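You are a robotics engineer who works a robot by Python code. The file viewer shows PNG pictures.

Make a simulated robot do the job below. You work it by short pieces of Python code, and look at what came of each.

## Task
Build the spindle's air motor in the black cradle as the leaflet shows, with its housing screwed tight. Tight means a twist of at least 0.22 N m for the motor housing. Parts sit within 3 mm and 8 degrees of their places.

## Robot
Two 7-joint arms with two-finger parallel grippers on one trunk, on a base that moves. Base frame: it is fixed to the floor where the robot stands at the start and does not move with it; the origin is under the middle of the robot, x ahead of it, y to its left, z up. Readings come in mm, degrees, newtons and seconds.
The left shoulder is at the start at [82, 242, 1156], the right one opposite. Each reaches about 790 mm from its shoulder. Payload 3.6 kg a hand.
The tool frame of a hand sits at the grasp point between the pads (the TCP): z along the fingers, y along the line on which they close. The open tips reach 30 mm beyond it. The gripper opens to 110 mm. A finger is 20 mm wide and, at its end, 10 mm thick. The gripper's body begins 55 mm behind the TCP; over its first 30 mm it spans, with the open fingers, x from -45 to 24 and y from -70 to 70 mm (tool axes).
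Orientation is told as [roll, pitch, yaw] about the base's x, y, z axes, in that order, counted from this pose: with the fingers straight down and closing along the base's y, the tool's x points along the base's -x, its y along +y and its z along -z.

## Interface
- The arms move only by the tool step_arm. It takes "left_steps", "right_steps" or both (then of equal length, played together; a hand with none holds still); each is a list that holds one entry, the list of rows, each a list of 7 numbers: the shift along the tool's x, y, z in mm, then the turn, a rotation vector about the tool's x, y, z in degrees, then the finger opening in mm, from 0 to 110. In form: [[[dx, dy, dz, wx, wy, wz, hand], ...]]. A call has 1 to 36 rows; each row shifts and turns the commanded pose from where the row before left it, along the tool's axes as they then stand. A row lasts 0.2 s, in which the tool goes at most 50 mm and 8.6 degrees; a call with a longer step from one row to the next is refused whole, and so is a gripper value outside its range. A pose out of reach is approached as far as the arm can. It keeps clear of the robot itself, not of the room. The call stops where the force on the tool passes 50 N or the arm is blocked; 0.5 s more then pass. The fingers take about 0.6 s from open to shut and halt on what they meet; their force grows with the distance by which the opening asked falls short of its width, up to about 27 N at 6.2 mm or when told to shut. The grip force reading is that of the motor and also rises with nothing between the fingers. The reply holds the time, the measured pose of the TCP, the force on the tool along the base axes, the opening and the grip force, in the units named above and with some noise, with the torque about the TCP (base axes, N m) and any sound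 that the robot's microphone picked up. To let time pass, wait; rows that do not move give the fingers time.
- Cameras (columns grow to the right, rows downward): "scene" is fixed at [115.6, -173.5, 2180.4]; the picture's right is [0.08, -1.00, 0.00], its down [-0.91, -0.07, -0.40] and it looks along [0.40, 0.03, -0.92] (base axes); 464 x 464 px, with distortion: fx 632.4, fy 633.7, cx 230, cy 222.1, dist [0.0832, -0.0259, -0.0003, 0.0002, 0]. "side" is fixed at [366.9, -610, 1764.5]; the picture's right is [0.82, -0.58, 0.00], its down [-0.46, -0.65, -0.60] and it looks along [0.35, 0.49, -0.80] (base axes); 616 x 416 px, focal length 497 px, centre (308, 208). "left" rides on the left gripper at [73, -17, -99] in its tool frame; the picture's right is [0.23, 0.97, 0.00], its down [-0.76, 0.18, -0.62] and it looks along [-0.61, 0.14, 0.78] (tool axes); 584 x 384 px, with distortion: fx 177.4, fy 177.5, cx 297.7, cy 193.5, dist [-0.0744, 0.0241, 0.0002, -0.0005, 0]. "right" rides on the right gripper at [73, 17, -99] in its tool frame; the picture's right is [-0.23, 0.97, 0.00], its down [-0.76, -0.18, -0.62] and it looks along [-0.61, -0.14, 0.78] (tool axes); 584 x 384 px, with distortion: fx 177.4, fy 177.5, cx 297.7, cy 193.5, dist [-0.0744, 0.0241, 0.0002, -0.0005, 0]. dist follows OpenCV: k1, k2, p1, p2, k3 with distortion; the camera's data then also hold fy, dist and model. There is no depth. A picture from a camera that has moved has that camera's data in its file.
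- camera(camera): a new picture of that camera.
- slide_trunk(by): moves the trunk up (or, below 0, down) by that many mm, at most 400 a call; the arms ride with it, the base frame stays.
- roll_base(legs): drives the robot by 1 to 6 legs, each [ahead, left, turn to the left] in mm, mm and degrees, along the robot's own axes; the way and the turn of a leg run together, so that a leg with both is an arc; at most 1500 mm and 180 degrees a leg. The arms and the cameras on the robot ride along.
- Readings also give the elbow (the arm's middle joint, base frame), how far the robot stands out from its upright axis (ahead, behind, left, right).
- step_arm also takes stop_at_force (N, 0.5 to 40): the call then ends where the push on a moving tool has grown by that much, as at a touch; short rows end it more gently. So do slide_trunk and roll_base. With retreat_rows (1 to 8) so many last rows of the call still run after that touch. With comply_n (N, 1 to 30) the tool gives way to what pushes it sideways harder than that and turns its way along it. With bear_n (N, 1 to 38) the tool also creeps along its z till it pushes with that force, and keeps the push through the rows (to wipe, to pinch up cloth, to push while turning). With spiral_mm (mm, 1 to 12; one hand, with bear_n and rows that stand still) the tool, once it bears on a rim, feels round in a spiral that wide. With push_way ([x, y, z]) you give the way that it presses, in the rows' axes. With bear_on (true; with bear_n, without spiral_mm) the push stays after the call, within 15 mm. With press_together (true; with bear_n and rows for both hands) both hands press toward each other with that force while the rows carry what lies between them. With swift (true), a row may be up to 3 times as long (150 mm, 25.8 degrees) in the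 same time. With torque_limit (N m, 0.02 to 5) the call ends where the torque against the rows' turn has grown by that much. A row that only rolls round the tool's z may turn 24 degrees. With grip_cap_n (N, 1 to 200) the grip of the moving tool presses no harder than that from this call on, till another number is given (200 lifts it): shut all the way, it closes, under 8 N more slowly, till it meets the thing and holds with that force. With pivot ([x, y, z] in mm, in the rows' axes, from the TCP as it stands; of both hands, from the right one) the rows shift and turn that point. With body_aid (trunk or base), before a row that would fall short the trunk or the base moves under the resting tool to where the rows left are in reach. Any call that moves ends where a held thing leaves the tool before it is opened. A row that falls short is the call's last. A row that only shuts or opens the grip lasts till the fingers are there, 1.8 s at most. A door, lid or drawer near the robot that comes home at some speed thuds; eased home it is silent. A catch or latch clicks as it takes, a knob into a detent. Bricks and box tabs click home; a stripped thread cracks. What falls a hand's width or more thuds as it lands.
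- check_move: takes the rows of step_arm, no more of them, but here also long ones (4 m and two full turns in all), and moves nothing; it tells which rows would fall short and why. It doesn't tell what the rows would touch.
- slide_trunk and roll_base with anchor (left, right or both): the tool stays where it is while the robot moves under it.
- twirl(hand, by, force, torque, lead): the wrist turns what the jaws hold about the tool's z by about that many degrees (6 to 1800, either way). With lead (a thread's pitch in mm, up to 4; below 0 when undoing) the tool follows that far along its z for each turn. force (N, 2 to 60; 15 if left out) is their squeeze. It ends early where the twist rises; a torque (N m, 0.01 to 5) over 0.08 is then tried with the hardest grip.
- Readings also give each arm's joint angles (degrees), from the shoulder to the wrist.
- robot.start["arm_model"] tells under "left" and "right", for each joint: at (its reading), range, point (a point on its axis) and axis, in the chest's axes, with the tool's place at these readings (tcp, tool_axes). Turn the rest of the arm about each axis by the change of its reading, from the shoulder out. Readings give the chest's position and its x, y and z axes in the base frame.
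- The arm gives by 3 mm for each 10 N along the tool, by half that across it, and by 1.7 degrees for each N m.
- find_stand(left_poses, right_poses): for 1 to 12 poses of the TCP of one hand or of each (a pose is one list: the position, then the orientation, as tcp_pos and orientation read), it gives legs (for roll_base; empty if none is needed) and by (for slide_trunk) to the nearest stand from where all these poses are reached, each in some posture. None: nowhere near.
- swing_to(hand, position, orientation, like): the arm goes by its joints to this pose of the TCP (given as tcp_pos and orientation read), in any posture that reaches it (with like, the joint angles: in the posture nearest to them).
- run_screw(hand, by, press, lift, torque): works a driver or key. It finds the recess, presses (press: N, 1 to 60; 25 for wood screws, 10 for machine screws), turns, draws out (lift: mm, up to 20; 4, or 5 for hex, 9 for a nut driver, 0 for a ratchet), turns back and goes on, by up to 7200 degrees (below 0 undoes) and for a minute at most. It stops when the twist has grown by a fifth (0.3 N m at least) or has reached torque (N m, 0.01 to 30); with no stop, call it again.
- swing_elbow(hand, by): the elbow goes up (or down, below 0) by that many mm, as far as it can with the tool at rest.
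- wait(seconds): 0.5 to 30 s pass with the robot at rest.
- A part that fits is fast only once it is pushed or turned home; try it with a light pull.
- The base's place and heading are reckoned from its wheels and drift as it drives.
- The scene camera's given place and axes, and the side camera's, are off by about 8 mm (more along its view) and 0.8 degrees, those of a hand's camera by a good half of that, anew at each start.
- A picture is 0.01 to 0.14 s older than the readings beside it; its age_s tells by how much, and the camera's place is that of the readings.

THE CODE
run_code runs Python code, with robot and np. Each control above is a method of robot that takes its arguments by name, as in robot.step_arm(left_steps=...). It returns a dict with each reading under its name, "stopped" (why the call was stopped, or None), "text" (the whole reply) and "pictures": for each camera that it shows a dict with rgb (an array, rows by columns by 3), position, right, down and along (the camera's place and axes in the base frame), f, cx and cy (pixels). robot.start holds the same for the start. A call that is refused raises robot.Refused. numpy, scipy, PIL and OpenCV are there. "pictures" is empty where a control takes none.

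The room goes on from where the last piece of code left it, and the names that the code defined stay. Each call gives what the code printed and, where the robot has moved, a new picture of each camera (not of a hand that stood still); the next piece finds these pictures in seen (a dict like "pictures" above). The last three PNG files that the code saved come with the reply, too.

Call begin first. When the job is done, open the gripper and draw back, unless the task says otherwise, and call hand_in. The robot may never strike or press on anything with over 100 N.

Request:
begin()

```text
The code runs in /workdir/runs/start0.
time_s: 0.0
left_tcp_pos: [468.9, 186.0, 1186.4]
left_orientation: [0.0, 0.1, 0.2]
left_wrist_force: [0.4, 0.0, 0.3]
left_moment: [0.01, -0.02, -0.03]
left_gripper_width: 110.1
left_grip_force: 0.1
left_joint angles: [136.8, 37.8, -100.0, 95.2, 163.9, -124.9, 101.5]
left_elbow: [297.4, 410.3, 1312.2]
right_tcp_pos: [352.9, -211.8, 1175.6]
right_orientation: [0.2, 0.0, -0.2]
right_wrist_force: [-0.1, 0.2, -0.4]
right_moment: [0.02, 0.03, 0.01]
right_gripper_width: 109.9
right_grip_force: 0.0
right_joint angles: [128.7, 51.6, -79.3, 121.5, -107.8, 137.0, -154.6]
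right_elbow: [270.3, -469.1, 1262.8]
trunk travel left (down, up): [-273.0, 490.0]
robot x, y, heading: [0.6, 0.9, 0.1]
stands out: [524.0, 270.0, 480.0, 535.0]
chest position: [62.8, -0.0, 1159.3]
chest axes: [[0.9848, 0.0, -0.1736], [0.0, 1.0, 0.0], [0.1736, 0.0, 0.9848]]
at 0 s; pictures: scene, right, left, side
```

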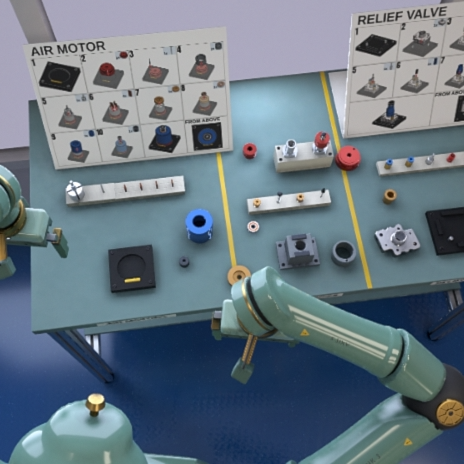

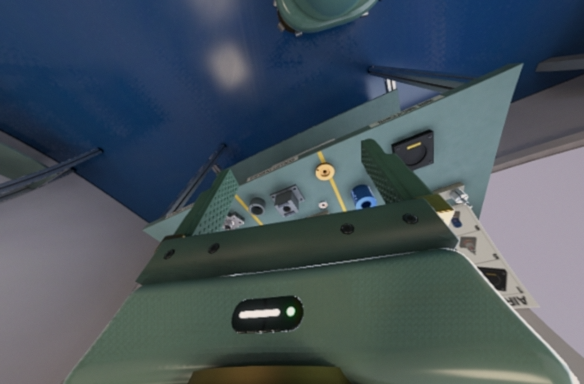

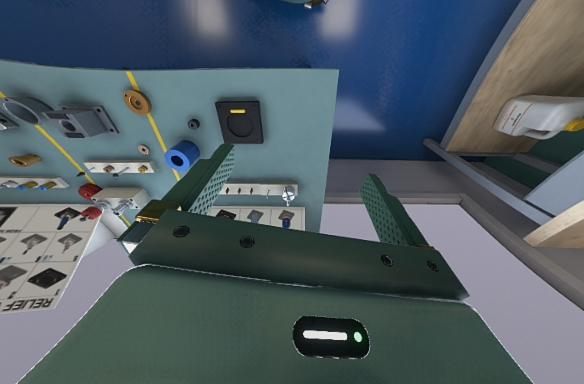

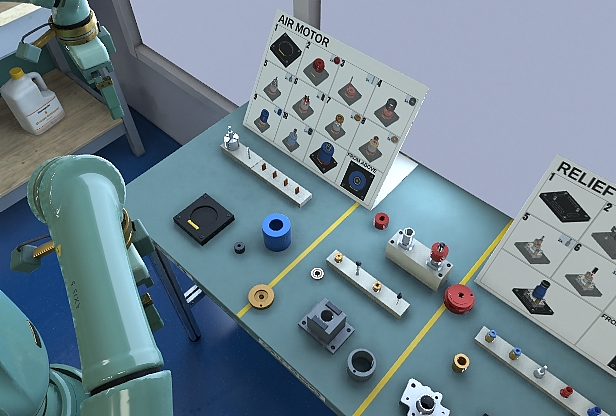

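```python
import cv2, os
from PIL import Image
print(robot.start.keys())
print(robot.start['text'] if 'text' in robot.start else '')
print(robot.start['arm_model'])
P=robot.start['pictures']
for k,v in P.items():
    print(k,{a:b for a,b in v.items() if a!='rgb'})
def up(img,box,s,name):
    x0,y0,x1,y1=box
    c=img[y0:y1,x0:x1]
    c=cv2.resize(c,None,fx=s,fy=s,interpolation=cv2.INTER_CUBIC)
    Image.fromarray(c).save(name)
up(P['scene']['rgb'],(20,20,240,180),5,'a.png')
up(P['side']['rgb'],(235,0,435,210),5,'b.png')
up(P['side']['rgb'],(160,110,490,400),3.5,'c.png')
print(os.getcwd(),os.listdir('.'))
```

```text
dict_keys(['stopped', 'text', 'time_s', 'left_tcp_pos', 'left_orientation', 'left_wrist_force', 'left_moment', 'left_gripper_width', 'left_grip_force', 'left_joint angles', 'left_elbow', 'right_tcp_pos', 'right_orientation', 'right_wrist_force', 'right_moment', 'right_gripper_width', 'right_grip_force', 'right_joint angles', 'right_elbow', 'trunk travel left (down, up)', 'robot x, y, heading', 'stands out', 'chest position', 'chest axes', 'pictures', 'arm_model'])
time_s: 0.0
left_tcp_pos: [468.9, 186.0, 1186.4]
left_orientation: [0.0, 0.1, 0.2]
left_wrist_force: [0.4, 0.0, 0.3]
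left_moment: [0.01, -0.02, -0.03]
left_gripper_width: 110.1
left_grip_force: 0.1
left_joint angles: [136.8, 37.8, -100.0, 95.2, 163.9, -124.9, 101.5]
left_elbow: [297.4, 410.3, 1312.2]
right_tcp_pos: [352.9, -211.8, 1175.6]
right_orientation: [0.2, 0.0, -0.2]
right_wrist_force: [-0.1, 0.2, -0.4]
right_moment: [0.02, 0.03, 0.01]
right_gripper_width: 109.9
right_grip_force: 0.0
right_joint angles: [128.7, 51.6, -79.3, 121.5, -107.8, 137.0, -154.6]
right_elbow: [270.3, -469.1, 1262.8]
trunk travel left (down, up): [-273.0, 490.0]
robot x, y, heading: [0.6, 0.9, 0.1]
stands out: [524.0, 270.0, 480.0, 535.0]
chest position: [62.8, -0.0, 1159.3]
chest axes: [[0.9848, 0.0, -0.1736], [0.0, 1.0, 0.0], [0.1736, 0.0, 0.9848]]
{'left': {'at': [136.84, 37.77, -99.97, 95.22, 163.85, -124.92, 101.51], 'range': [[-66.0, 170.0], [-23.0, 147.0], [-147.0, 147.0], [2.0, 144.0], [-164.0, 164.0], [-164.0, 164.0], [-172.0, 172.0]], 'point': [[19.3, 173.7, 0.2], [19.3, 241.7, 0.2], [69.9, 299.1, 54.2], [203.6, 410.2, 189.6], [265.7, 349.3, 231.9], [361.1, 186.6, 284.4], [370.7, 186.5, 230.2]], 'axis': [[0.0, -1.0, 0.0], [-0.7299, 0.0, 0.6836], [-0.5403, -0.6126, -0.5769], [0.6464, 0.1368, -0.7507], [-0.4873, 0.831, -0.2682], [-0.9228, 0.172, 0.3448], [-0.174, 0.0003, 0.9847]], 'slides': [False, False, False, False, False, False, False], 'tcp': [394.2, 186.5, 97.3], 'tool_axes': [[-0.9848, -0.0011, -0.174], [-0.0011, 1.0, -0.0005], [0.174, -0.0003, -0.9847]]}, 'right': {'at': [128.66, 51.6, -79.27, 121.49, -107.77, 136.98, -154.61], 'range': [[-66.0, 170.0], [-23.0, 147.0], [-147.0, 147.0], [2.0, 144.0], [-164.0, 164.0], [-164.0, 164.0], [-172.0, 172.0]], 'point': [[19.3, -173.7, 0.2], [19.3, -241.7, 0.2], [64.7, -315.0, 36.5], [184.8, -468.4, 139.6], [218.9, -392.9, 189.4], [250.3, -210.8, 254.3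], [259.8, -210.7, 200.1]], 'axis': [[0.0, -1.0, 0.0], [0.6251, 0.0, -0.7806], [0.4849, -0.7836, 0.3883], [-0.728, -0.1156, 0.6757], [0.16, 0.9298, 0.3315], [-0.2773, 0.7838, -0.5557], [0.1726, 0.0009, -0.985]], 'slides': [False, False, False, False, False, False, False], 'tcp': [283.1, -210.6, 67.1], 'tool_axes': [[-0.985, 0.0028, -0.1726], [0.0026, 1.0, 0.0013], [0.1726, 0.0009, -0.985]]}}
scene {'position': array([ 115.6, -173.5, 2180.4]), 'right': array([ 0.0802, -0.9968,  0.    ]), 'down': array([-0.9142, -0.0736, -0.3985]), 'along': array([ 0.3972,  0.032 , -0.9172]), 'f': 632.4, 'cx': 230.0, 'cy': 222.1, 'fy': 633.7, 'dist': array([ 0.0832, -0.0259, -0.0003,  0.0002,  0.    ]), 'model': 'radial', 'age_s': 0.094}
right {'position': array([ 281. , -193.8, 1274.4]), 'right': array([0.2297, 0.9732, 0.0015]), 'down': array([ 0.7626, -0.181 ,  0.6211]), 'along': array([ 0.6047, -0.1416, -0.7837]), 'f': 177.4, 'cx': 297.7, 'cy': 193.5, 'fy': 177.5, 'dist': array([-0.0744,  0.0241,  0.0002, -0.0005,  0.    ]), 'model': 'radial', 'age_s': 0.085}
left {'position': array([ 395.8,  169.5, 1286.1]), 'right': array([-2.295e-01,  9.733e-01, -2.000e-04]), 'down': array([0.7607, 0.1795, 0.6238]), 'along': array([ 0.6071,  0.143 , -0.7816]), 'f': 177.4, 'cx': 297.7, 'cy': 193.5, 'fy': 177.5, 'dist': array([-0.0744,  0.0241,  0.0002, -0.0005,  0.    ]), 'model': 'radial', 'age_s': 0.082}
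side {'position': array([ 366.9, -610. , 1764.5]), 'right': array([ 0.8154, -0.5789,  0.    ]), 'down': array([-0.4636, -0.6531, -0.5988]), 'along': array([ 0.3466,  0.4883, -0.8009]), 'f': 497.3, 'cx': 308.0, 'cy': 208.0, 'age_s': 0.088}
/workdir/runs/start0 ['now.json', '.link', '.new', 'a.png', '.mark', 'c.png', '.shown', 'printed.txt', 'pics', 'b.png']
at 0 s; pictures: a.png, b.png, c.png
```

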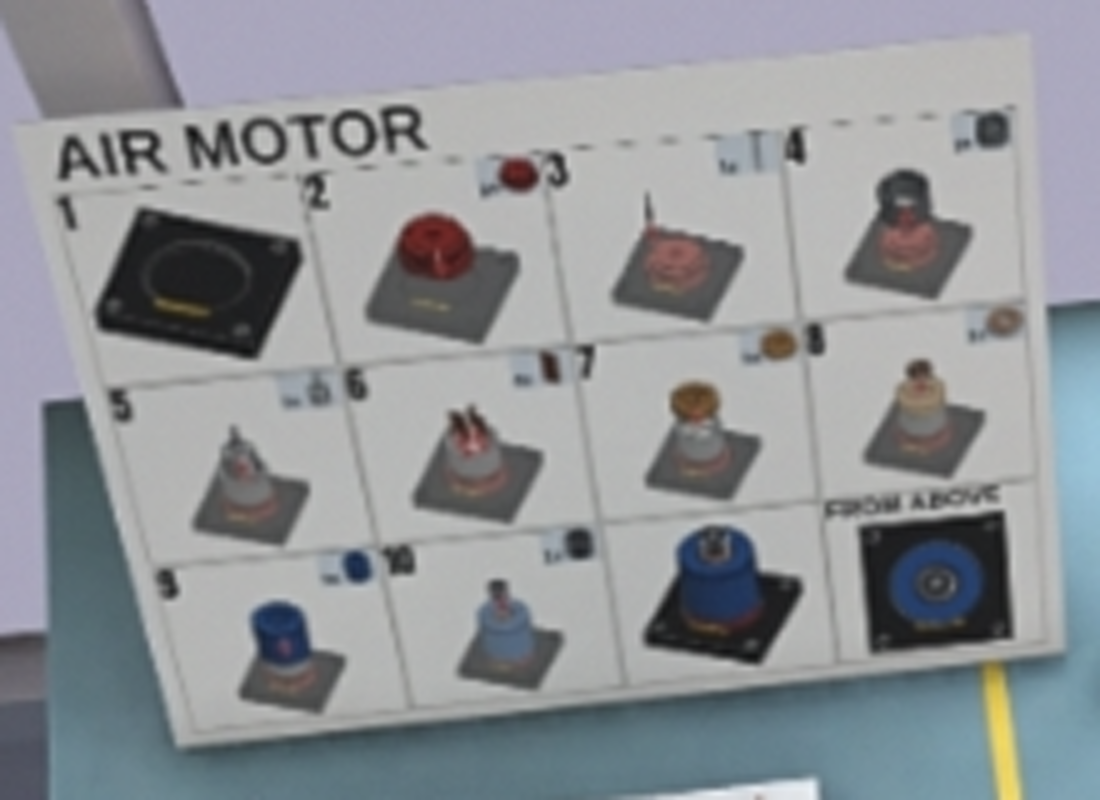

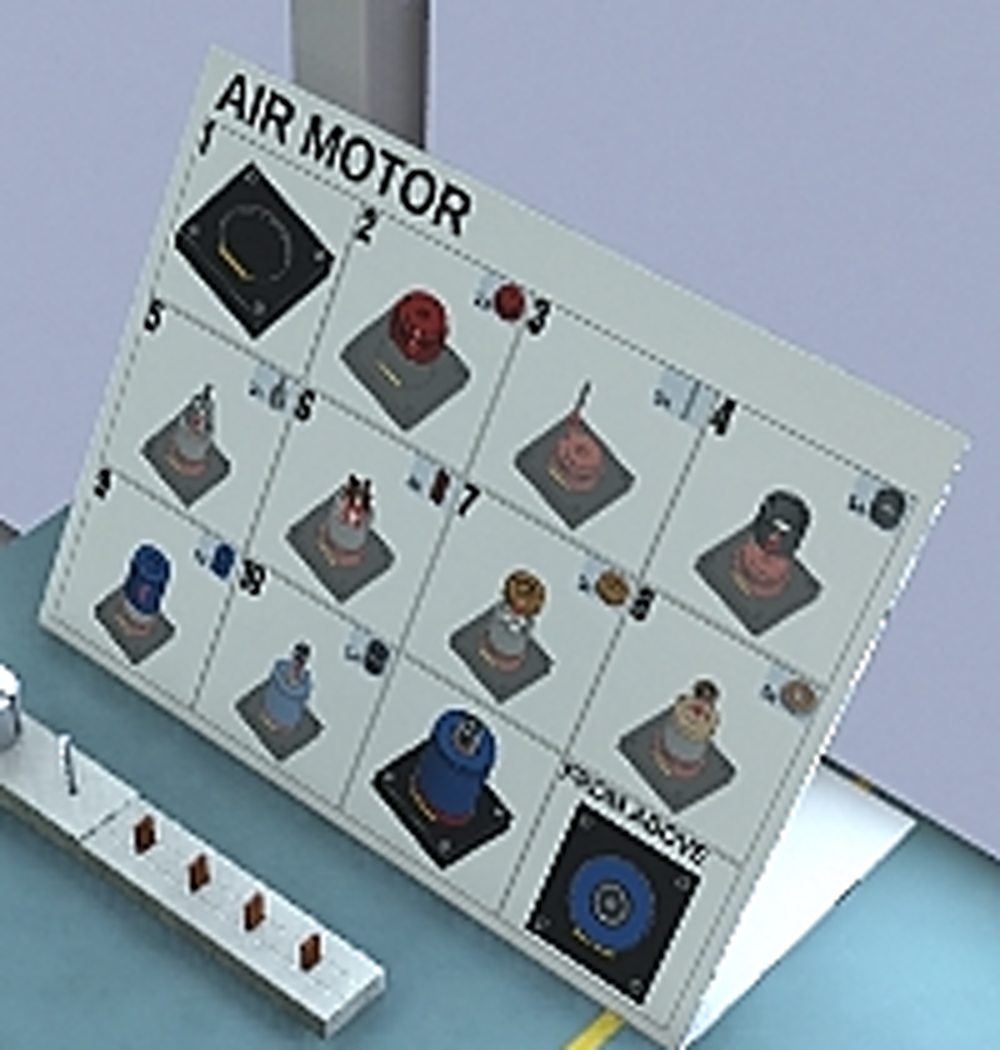

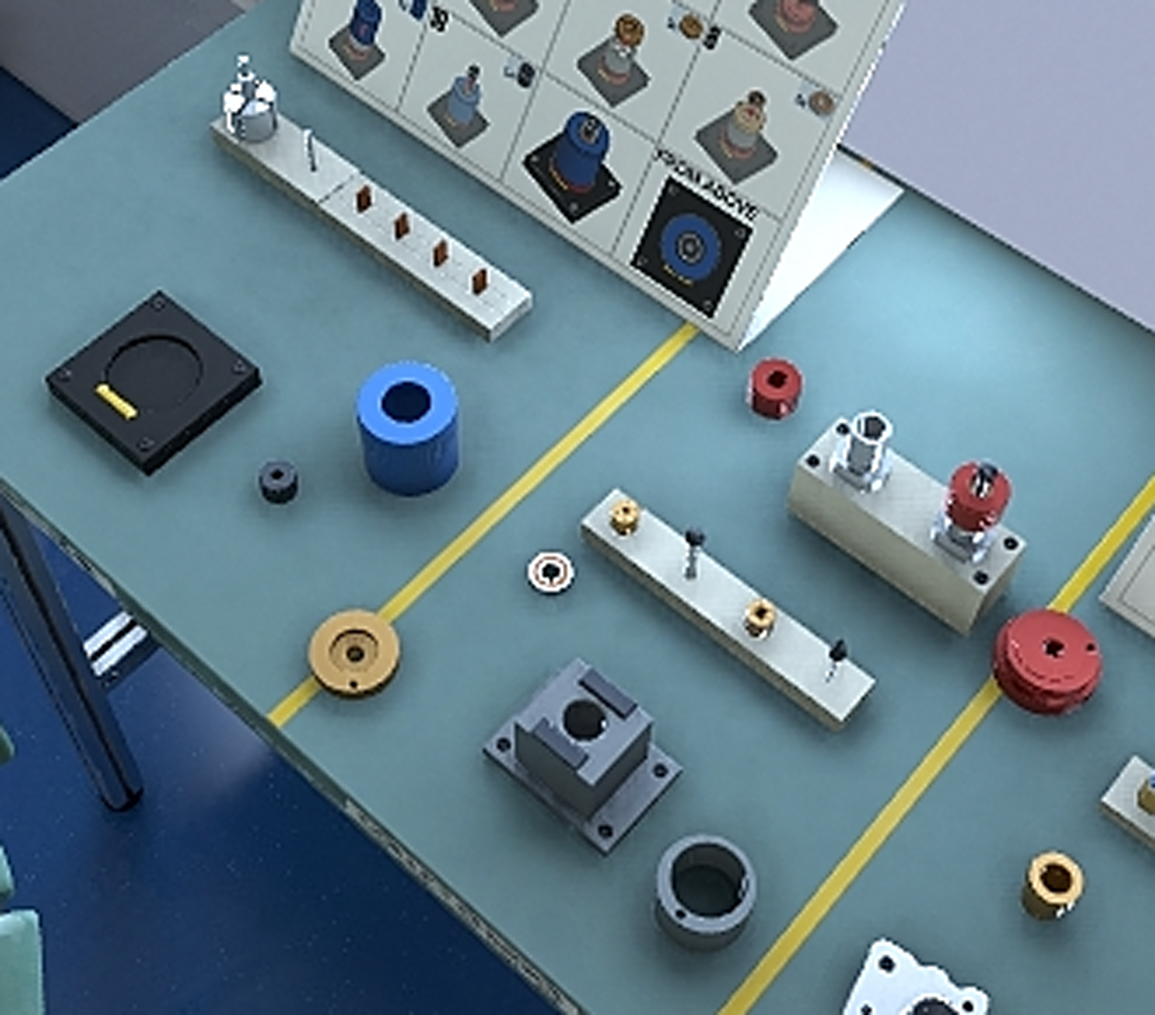

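```python
from scipy.spatial.transform import Rotation as Rot
np.set_printoptions(precision=2,suppress=True,linewidth=150)
R0=np.diag([-1.,1,-1])
def ori2R(o): return Rot.from_euler('xyz',o,degrees=True).as_matrix()@R0
def R2ori(R): return Rot.from_matrix(R@R0.T).as_euler('xyz',degrees=True)
def Kd(c):
    K=np.array([[c['f'],0,c['cx']],[0,c.get('fy',c['f']),c['cy']],[0,0,1.]])
    return K,np.array(c.get('dist',np.zeros(5)),float)
def camR(c): return np.array([c['right'],c['down'],c['along']],float).T
def ray(c,uv):
    K,d=Kd(c)
    p=cv2.undistortPointsIter(np.array([[uv]],float),K,d,None,None,(3,50,1e-9))[0,0]
    v=camR(c)@np.array([p[0],p[1],1]); return np.array(c['position'],float),v/np.linalg.norm(v)
def proj(c,X):
    K,d=Kd(c); X=np.atleast_2d(np.array(X,float))
    Y=(X-c['position'])@camR(c)
    uv,_=cv2.projectPoints(Y,np.zeros(3),np.zeros(3),K,d)
    return uv[:,0]
def onz(c,uv,z):
    o,v=ray(c,uv); return o+v*(z-o[2])/v[2]
def tri(obs):
    A=np.zeros((3,3));b=np.zeros(3);rs=[ray(c,uv) for c,uv in obs]
    for o,v in rs:
        M=np.eye(3)-np.outer(v,v);A+=M;b+=M@o
    X=np.linalg.solve(A,b)
    return X,[float(np.linalg.norm(np.cross(X-o,v))) for o,v in rs]
S=P['scene'];D=P['side'];L=P['left'];Rr=P['right']
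pts={'cradle':((131,267),(204,217),(239,124)),'brass':((239,274),(261,296),(137,101)),'bearing':((253,227),(317,273),(144,149)),'blue':((199,220),(276,225),(177,157)),'collar':((184,261),(240,246),(193,124)),'red':((349,156),(460,295),None),'cyl':((344,251),(362,361),None),'rotor':((73,187),(232,139),None)}
for k,(a,b,c) in pts.items():
    print(k,*tri([(S,a),(D,b)]), tri([(S,a),(D,b),(L,c)]) if c else '')
```

```text
cradle [568.2   86.61 822.65] [6.851749518359883, 6.851749518359881] (array([557.94,  69.01, 854.78]), [14.165594719710946, 7.819925620210078, 7.361223147448732])
brass [ 571.72 -158.9   815.11] [8.733015482194498, 8.73301548219468] (array([ 559.24, -169.15,  850.11]), [15.080541224579838, 9.24755923917319, 7.465138917630737])
bearing [ 698.27 -181.31  806.97] [3.6568097670298503, 3.6568097670299884] (array([ 682.86, -191.53,  845.65]), [11.345828012365924, 7.59679287813336, 5.126736427599053])
blue [676.78 -58.52 868.41] [6.05632416230188, 6.056324162301957] (array([661.8 , -71.51, 897.2 ]), [14.019205011190763, 6.075024625778721, 9.523554647620804])
collar [594.74 -30.4  819.92] [5.096402498544961, 5.096402498544995] (array([583.33, -44.11, 852.34]), [12.334222048275874, 7.088009000923677, 6.589670603437133])
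red [ 907.03 -403.14  813.98] [0.07735537690653926, 0.07735537690669197] 
cyl [ 651.2  -393.32  818.04] [3.229737762084502, 3.2297377620844507] 
rotor [740.28 242.92 852.33] [8.970731589436511, 8.970731589436477]
at 0 s; pictures: none, as the robot has not moved
```

```python
import time
for k,uv in {'edgeFL':(32,331),'edgeFR':(460,285),'edgeBL':(29,100),'leafBL':(56,168),'leafBR':(231,150),'cradle':(131,267),'red':(349,156),'cyl':(344,251),'rackL':(66,203),'rackR':(185,191)}.items():
    print(k,onz(S,uv,825))
print(tri([(S,(23,45)),(D,(277,9))]),tri([(S,(226,27)),(D,(429,88))]),tri([(S,(56,168)),(D,(243,123))]),tri([(S,(231,150)),(D,(371,210))]))
r=robot.camera(camera='left'); print(r['text'], r.keys())
print(robot.find_stand(left_poses=[[560,70,900,0,0,0],[740,240,880,0,0,0]],right_poses=[[560,70,900,0,0,0],[905,-405,850,0,0,0],[650,-395,850,0,0,0]]))
```

```text
edgeFL [413.8 278.6 825. ]
edgeFR [ 592.18 -646.5   825.  ]
edgeBL [995.64 405.71 825.  ]
leafBL [810.31 303.24 825.  ]
leafBR [ 894.75 -113.2   825.  ]
cradle [574.45  88.14 825.  ]
red [ 900.56 -401.29  825.  ]
cyl [ 651.82 -391.61  825.  ]
rackL [720.34 262.69 825.  ]
rackR [774.43 -12.7  825.  ]
(array([ 945.05,  327.06, 1097.74]), [4.905123480887608, 4.9051234808875215]) (array([1043.13,  -90.12, 1088.83]), [0.05788432134907063, 0.05788432134890935]) (array([802.93, 301.47, 825.58]), [6.321247383128578, 6.321247383128233]) (array([ 909.62, -111.98,  795.33]), [1.9005020469315586, 1.9005020469316813])
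taken dict_keys(['stopped', 'text', 'taken', 'pictures'])
{'stopped': None, 'text': 'legs: [[225.0, -150.0, 0.0], [0.0, 0.0, 15.0]]\nby: -100.0', 'legs': [[225.0, -150.0, 0.0], [0.0, 0.0, 15.0]], 'by': -100.0, 'pictures': {}}
at 0 s; pictures: scene, side
```

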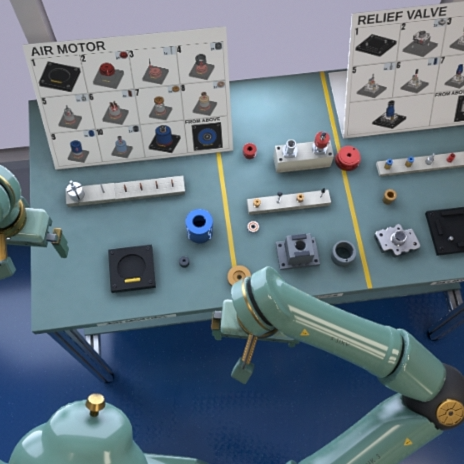

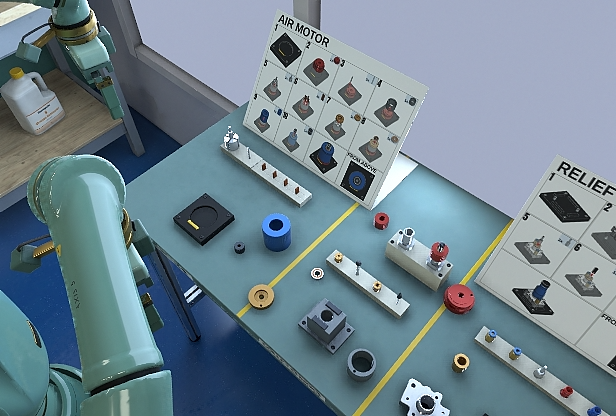

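```python
ST={'r':robot.start}
GR={'left':110.,'right':110.}
def upd(r):
    if 'left_tcp_pos' in r or 'right_tcp_pos' in r:
        d=dict(ST['r']); d.update(r); ST['r']=d
    return r
def pose(h):
    r=ST['r']; return np.array(r[h+'_tcp_pos'],float),ori2R(r[h+'_orientation'])
def mkrows(p0,Ra,p1,Rb,g,vmax=40,wmax=8,n=None):
    w=Rot.from_matrix(Ra.T@Rb).as_rotvec()
    if n is None: n=max(1,int(np.ceil(np.linalg.norm(p1-p0)/vmax)),int(np.ceil(np.degrees(np.linalg.norm(w))/wmax)))
    rows=[];R=Ra.copy()
    for i in range(n):
        d=R.T@(p1-p0)/n
        rows.append([float(x) for x in d]+[float(x) for x in np.degrees(w/n)]+[float(g)])
        R=R@Rot.from_rotvec(w/n).as_matrix()
    return rows
def brief(r,h):
    print(h,'t',r.get('time_s'),'pos',r[h+'_tcp_pos'],'ori',r[h+'_orientation'],'F',r[h+'_wrist_force'],'M',r[h+'_moment'],'w',r[h+'_gripper_width'],'gf',r[h+'_grip_force'],'STOP' if r['stopped'] else '',r['stopped'] or '', *[f'{k}={v}' for k,v in r.items() if ('sound' in k or 'mean' in k or 'heard' in k)])
def step(h,rows,q=False,**kw):
    r=upd(robot.step_arm(**{h+'_steps':[rows]},**kw)); GR[h]=rows[-1][6]
    if not q: brief(r,h)
    return r
def tgt(h,p,o):
    p0,Ra=pose(h)
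    p1=p0 if p is None else np.array(p,float)
    Rb=Ra if o is None else (np.array(o) if np.ndim(o)==2 else ori2R(o))
    return p0,Ra,p1,Rb
def go(h,p=None,o=None,g=None,vmax=40,wmax=8,q=False,**kw):
    p0,Ra,p1,Rb=tgt(h,p,o)
    rows=mkrows(p0,Ra,p1,Rb,GR[h] if g is None else g,vmax,wmax)
    for i in range(0,len(rows),36):
        r=step(h,rows[i:i+36],q=q,**kw)
        if r['stopped']: break
    return r
def chk(h,p=None,o=None):
    p0,Ra,p1,Rb=tgt(h,p,o)
    r=robot.check_move(**{h+'_steps':[mkrows(p0,Ra,p1,Rb,GR[h])]}); print(r['text']); return r
def cam(n):
    return robot.camera(camera=n)['pictures'][n]
r=upd(robot.roll_base(legs=[[170,-60,0],[0,0,11]])); print(r['text'])
```

```text
time_s: 3.8
left_tcp_pos: [593.4, 212.0, 1186.1]
left_orientation: [0.0, 0.1, 11.1]
left_wrist_force: [0.5, -0.4, 0.3]
left_moment: [-0.02, 0.0, 0.0]
left_gripper_width: 110.1
left_grip_force: 0.0
left_joint angles: [136.8, 37.8, -100.0, 95.2, 163.9, -124.9, 101.5]
left_elbow: [384.7, 397.7, 1311.8]
right_tcp_pos: [557.0, -199.1, 1175.9]
right_orientation: [0.0, 0.2, 10.8]
right_wrist_force: [-0.4, 0.0, 0.0]
right_moment: [0.02, -0.02, -0.03]
right_gripper_width: 109.9
right_grip_force: 0.1
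right_joint angles: [128.7, 51.6, -79.3, 121.5, -107.8, 137.0, -154.6]
right_elbow: [523.4, -470.1, 1266.3]
trunk travel left (down, up): [-273.0, 490.0]
robot x, y, heading: [170.4, -59.9, 11.1]
stands out: [523.0, 322.0, 480.0, 535.0]
chest position: [231.3, -48.6, 1160.6]
chest axes: [[0.9667, 0.1884, -0.1734], [-0.1913, 0.9815, -0.0003], [0.1702, 0.0335, 0.9848]]
at 4 s; pictures: scene, right, left, side
```

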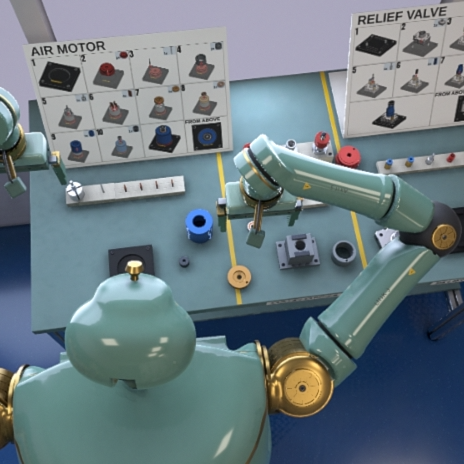

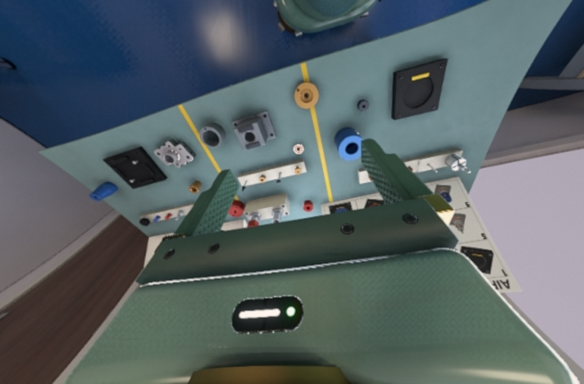

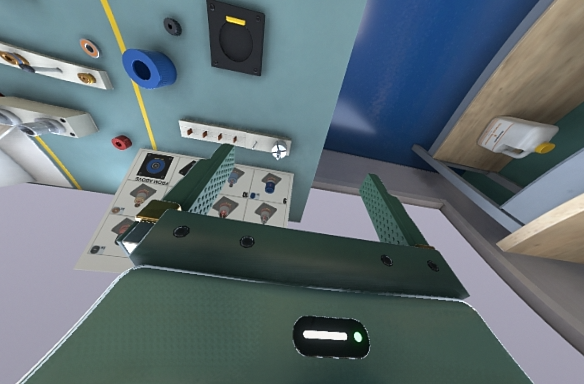

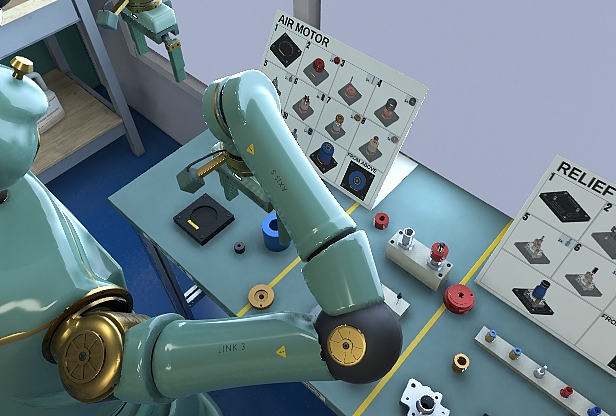

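```python
BL=np.array([805,302,825.]);BR=np.array([897,-113,825.]);TL=np.array([945,327,1097.])
eu=(BR-BL)/np.linalg.norm(BR-BL); ev=TL-BL; ev-=eu*(ev@eu); print(np.linalg.norm(ev),np.linalg.norm(BR-BL)); ev/=np.linalg.norm(ev)
en=np.cross(eu,ev); print(en)
CAMT={'left':np.array([73,-17,-99.]),'right':np.array([73,17,-99.])}
def leafpose(u,v,d,h='left',o=[0,-60,12]):
    R=ori2R(o); c=BL+eu*u+ev*v+en*d
    return c-R@CAMT[h],o
p,o=leafpose(160,170,220); print(p)
chk('left',p,o)
```

```text
306.87826850769807 425.07528744917647
[-0.87 -0.19  0.46]
[ 842.13  162.67 1091.26]
every row is in reach
at 4 s; pictures: scene, side
```

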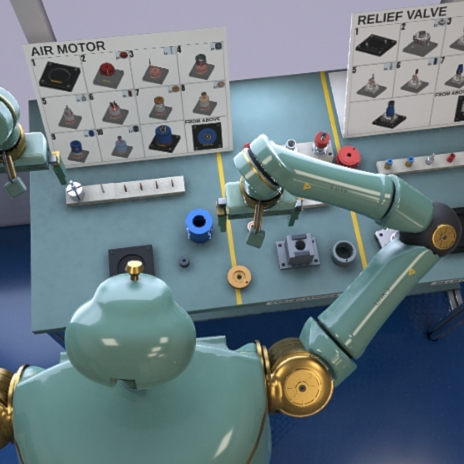

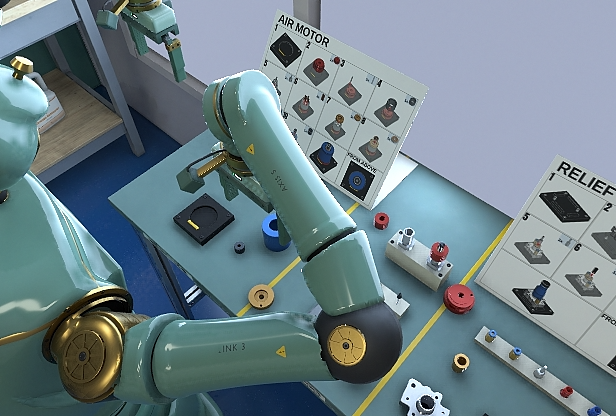

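```python
p,o=leafpose(200,130,240)
go('left',p,o)
c=cam('left'); LV=[c]
def rect(c,org,a,b,ar,br,s):
    A,B=np.meshgrid(np.arange(ar[0],ar[1],1/s),np.arange(br[1],br[0],-1/s))
    X=org+A.reshape(-1,1)*a+B.reshape(-1,1)*b
    uv=fproj(c,X).astype(np.float32).reshape(A.shape+(2,))
    return cv2.remap(c['rgb'],uv[...,0],uv[...,1],cv2.INTER_CUBIC)
def fproj(c,X):
    K,d=Kd(c); Y=(np.atleast_2d(X)-c['position'])@camR(c)
    x=Y[:,0]/Y[:,2];y=Y[:,1]/Y[:,2];r2=x*x+y*y
    k=1+d[0]*r2+d[1]*r2**2+d[4]*r2**3
    xd=x*k+2*d[2]*x*y+d[3]*(r2+2*x*x);yd=y*k+d[2]*(r2+2*y*y)+2*d[3]*x*y
    uv=np.stack([K[0,0]*xd+K[0,2],K[1,1]*yd+K[1,2]],1); uv[Y[:,2]<=1]=-100
    return uv
def sv(img,n): Image.fromarray(img).save(n)
sv(rect(c,BL,eu,ev,(-20,450),(50,330),2.5),'a.png')
```

```text
left t 6.1 pos [816.7, 114.6, 1063.2] ori [-0.2, -59.8, 12.2] F [0.4, -0.9, -1.1] M [0.01, -0.04, -0.01] w 110.1 gf 0.1
at 6 s; pictures: scene, left, side, a.png
```

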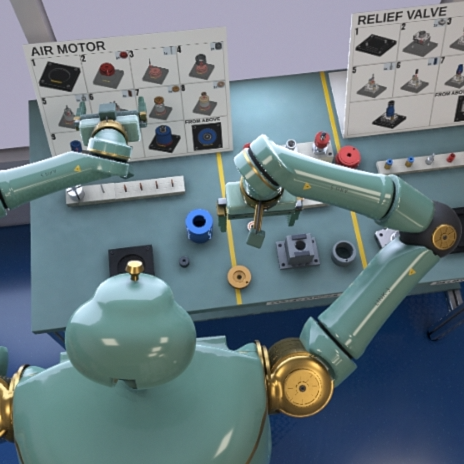

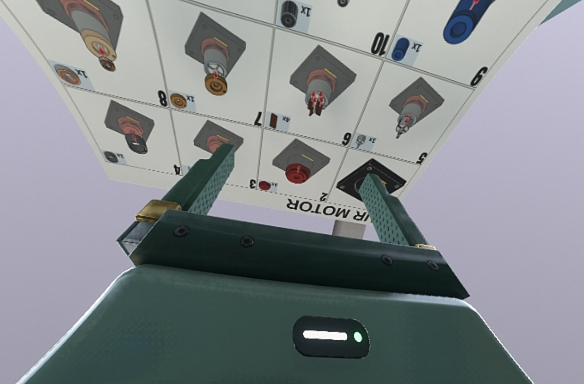

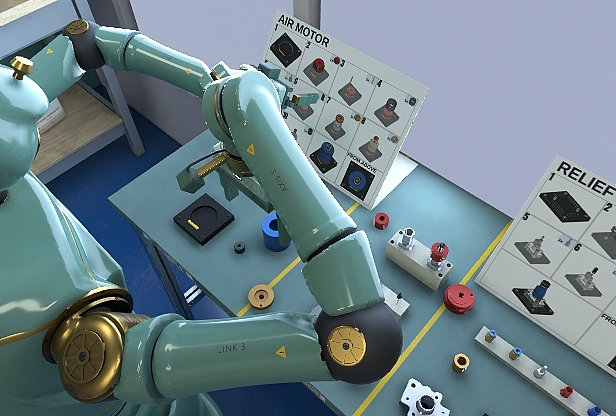

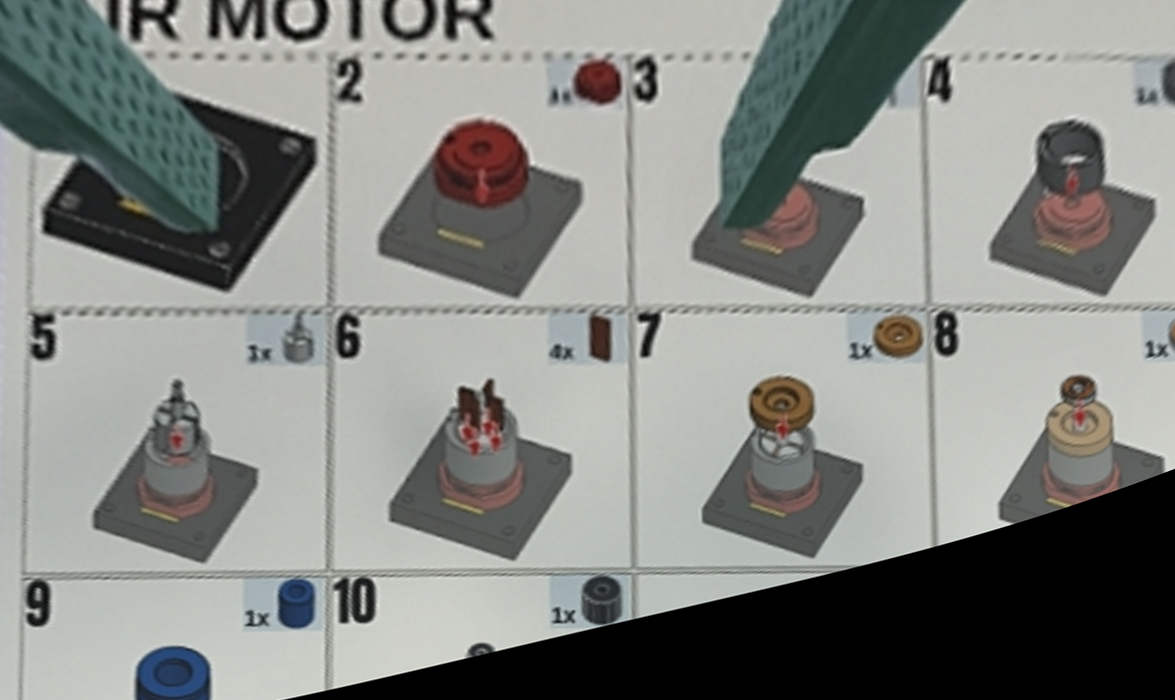

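```python
for u,v in [(300,180),(180,200)]:
    p,o=leafpose(u,v,240); go('left',p,o); LV.append(cam('left'))
# plane by feature matching
def match(c1,c2,d0):
    im=[cv2.cvtColor(rect(c,BL+en*d0,eu,ev,(-20,450),(50,330),2.5),cv2.COLOR_RGB2GRAY) for c in (c1,c2)]
    sift=cv2.SIFT_create(); k=[sift.detectAndCompute(i,None) for i in im]
    ms=cv2.BFMatcher().knnMatch(k[0][1],k[1][1],k=2); X=[]
    for a,b in ms:
        if a.distance<0.7*b.distance:
            obs=[]
            for c,pt in ((c1,k[0][0][a.queryIdx].pt),(c2,k[1][0][a.trainIdx].pt)):
                W=BL+en*d0+eu*(-20+pt[0]/2.5)+ev*(330-pt[1]/2.5); obs.append((c,fproj(c,W)[0]))
            x,e=tri(obs)
            if e[0]<2: X.append([(x-BL)@eu,(x-BL)@ev,(x-BL)@en,e[0]])
    return np.array(X)
for a,b in ((0,1),(1,2),(0,2)):
    X=match(LV[a],LV[b],0); X=X[np.abs(X[:,2]-np.median(X[:,2]))<15]
    A=np.c_[X[:,0]-200,X[:,1]-150,np.ones(len(X))]; print(len(X),np.linalg.lstsq(A,X[:,2],rcond=None)[0],np.median(X[:,3]))
sv(rect(LV[2],BL+en*30,eu,ev,(-20,450),(100,330),3),'a.png')
```

```text
left t 7.2 pos [859.5, 21.7, 1113.5] ori [-0.2, -59.8, 12.2] F [0.2, -0.5, 0.3] M [0.02, -0.02, 0.04] w 110.1 gf 0.1  
left t 8.5 pos [842.6, 143.4, 1126.9] ori [0.0, -60.5, 11.9] F [0.0, -0.4, -0.6] M [0.01, 0.01, 0.02] w 110.1 gf 0.1  
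221 [-0.02 -0.04 40.29] 0.25950654685302615
174 [-0.03 -0.03 42.61] 0.2237092577722152
147 [-0.   -0.03 41.83] 0.7318136376549375
at 8 s; pictures: scene, left, side, a.png
```

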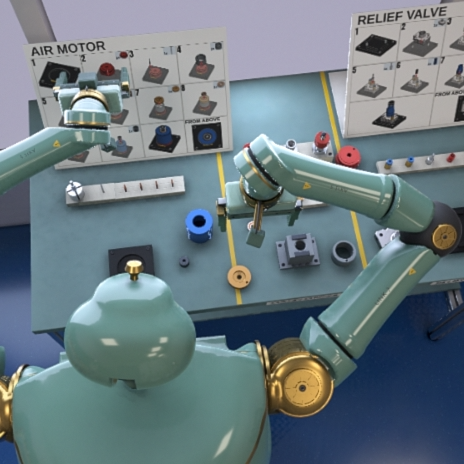

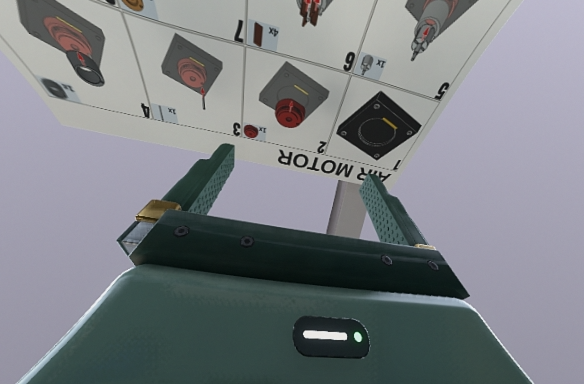

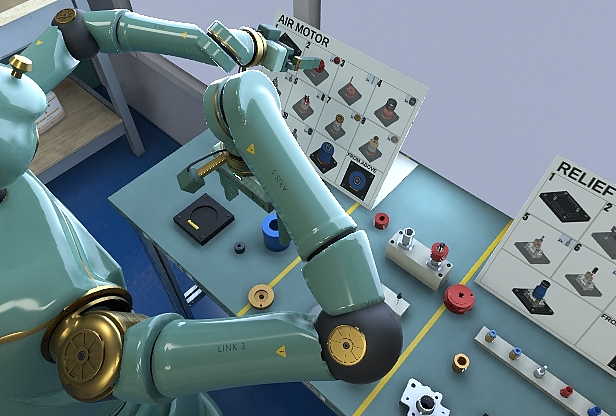

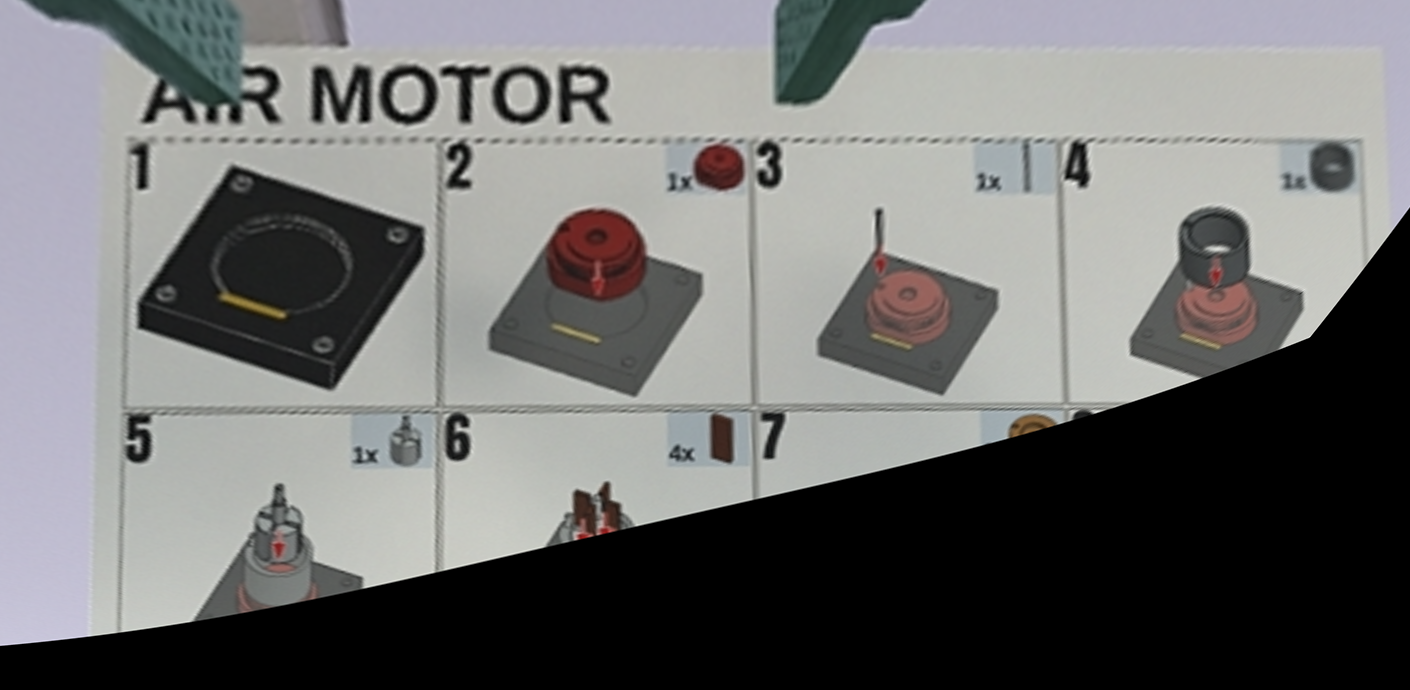

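```python
def panel(u,v,du=0):
    p,o=leafpose(u+du,v-12,202); r=go('left',p,o,q=True)
    if r['stopped']: print(r['stopped'])
    c=cam('left'); LV.append(c)
    return rect(c,BL+en*(41-0.03*(v-150)-0.02*(u-200)),eu,ev,(u-52,u+52),(v-46,v+46),6)
ims=[panel(u,236) for u in (79,178,278,376)]
sv(np.hstack(ims[:2]),'a.png'); sv(np.hstack(ims[2:]),'b.png')
```

```text
at 14 s; pictures: scene, left, side, a.png, b.png
```

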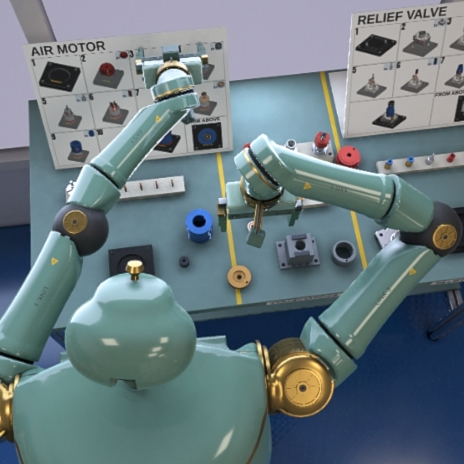

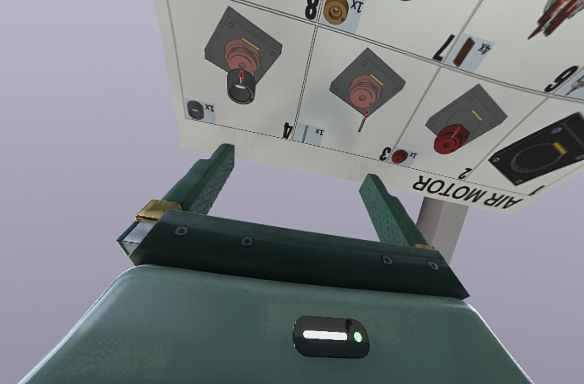

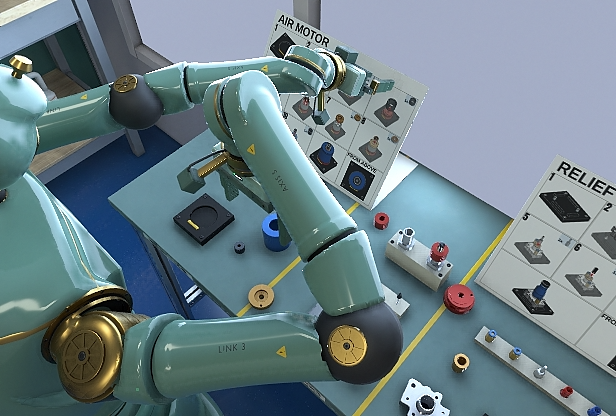

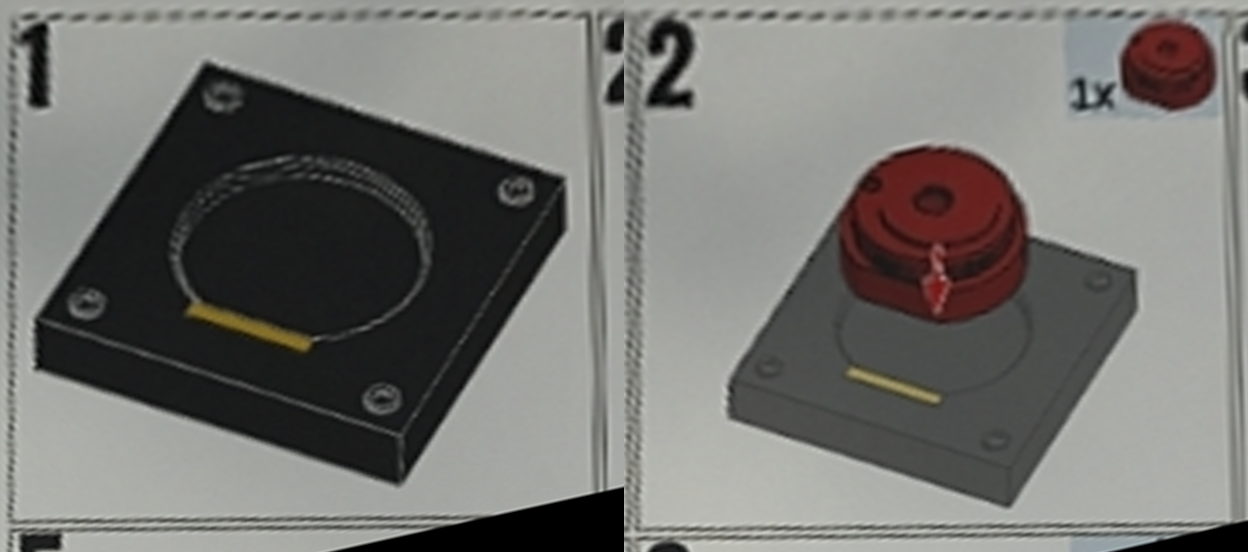

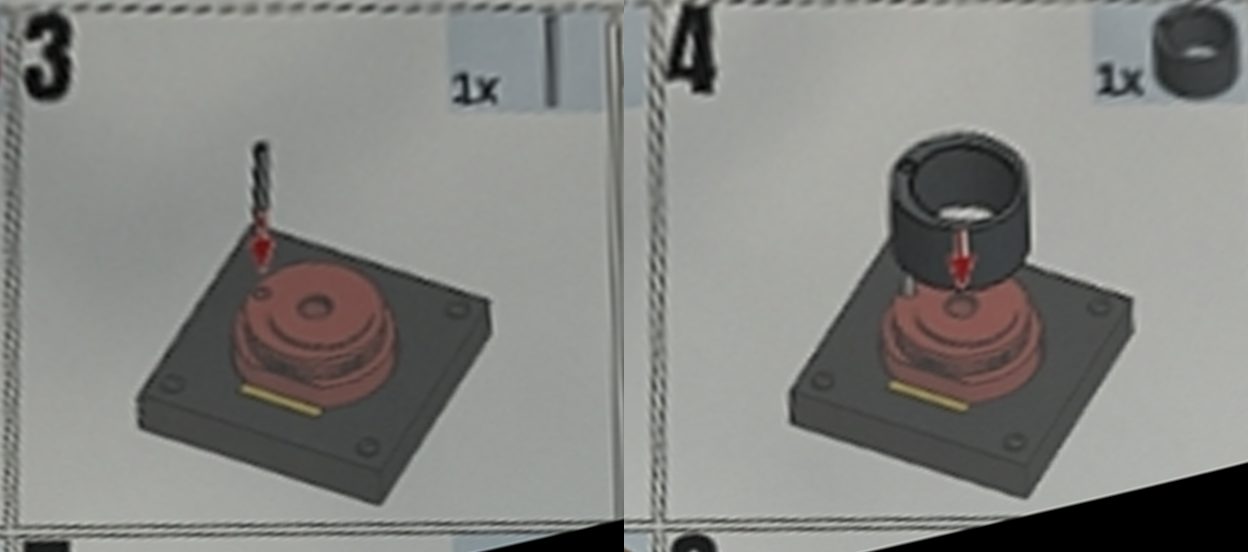

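```python
ims2=[panel(u,151) for u in (376,278,178,79)][::-1]
ims3=[panel(u,68) for u in (79,178,278,376)]
sv(np.hstack(ims2[:2]),'a.png'); sv(np.hstack(ims2[2:]),'b.png'); sv(np.vstack([np.hstack(ims3[:2]),np.hstack(ims3[2:])]),'c.png')
```

```text
at 22 s; pictures: scene, left, side, a.png, b.png, c.png
```

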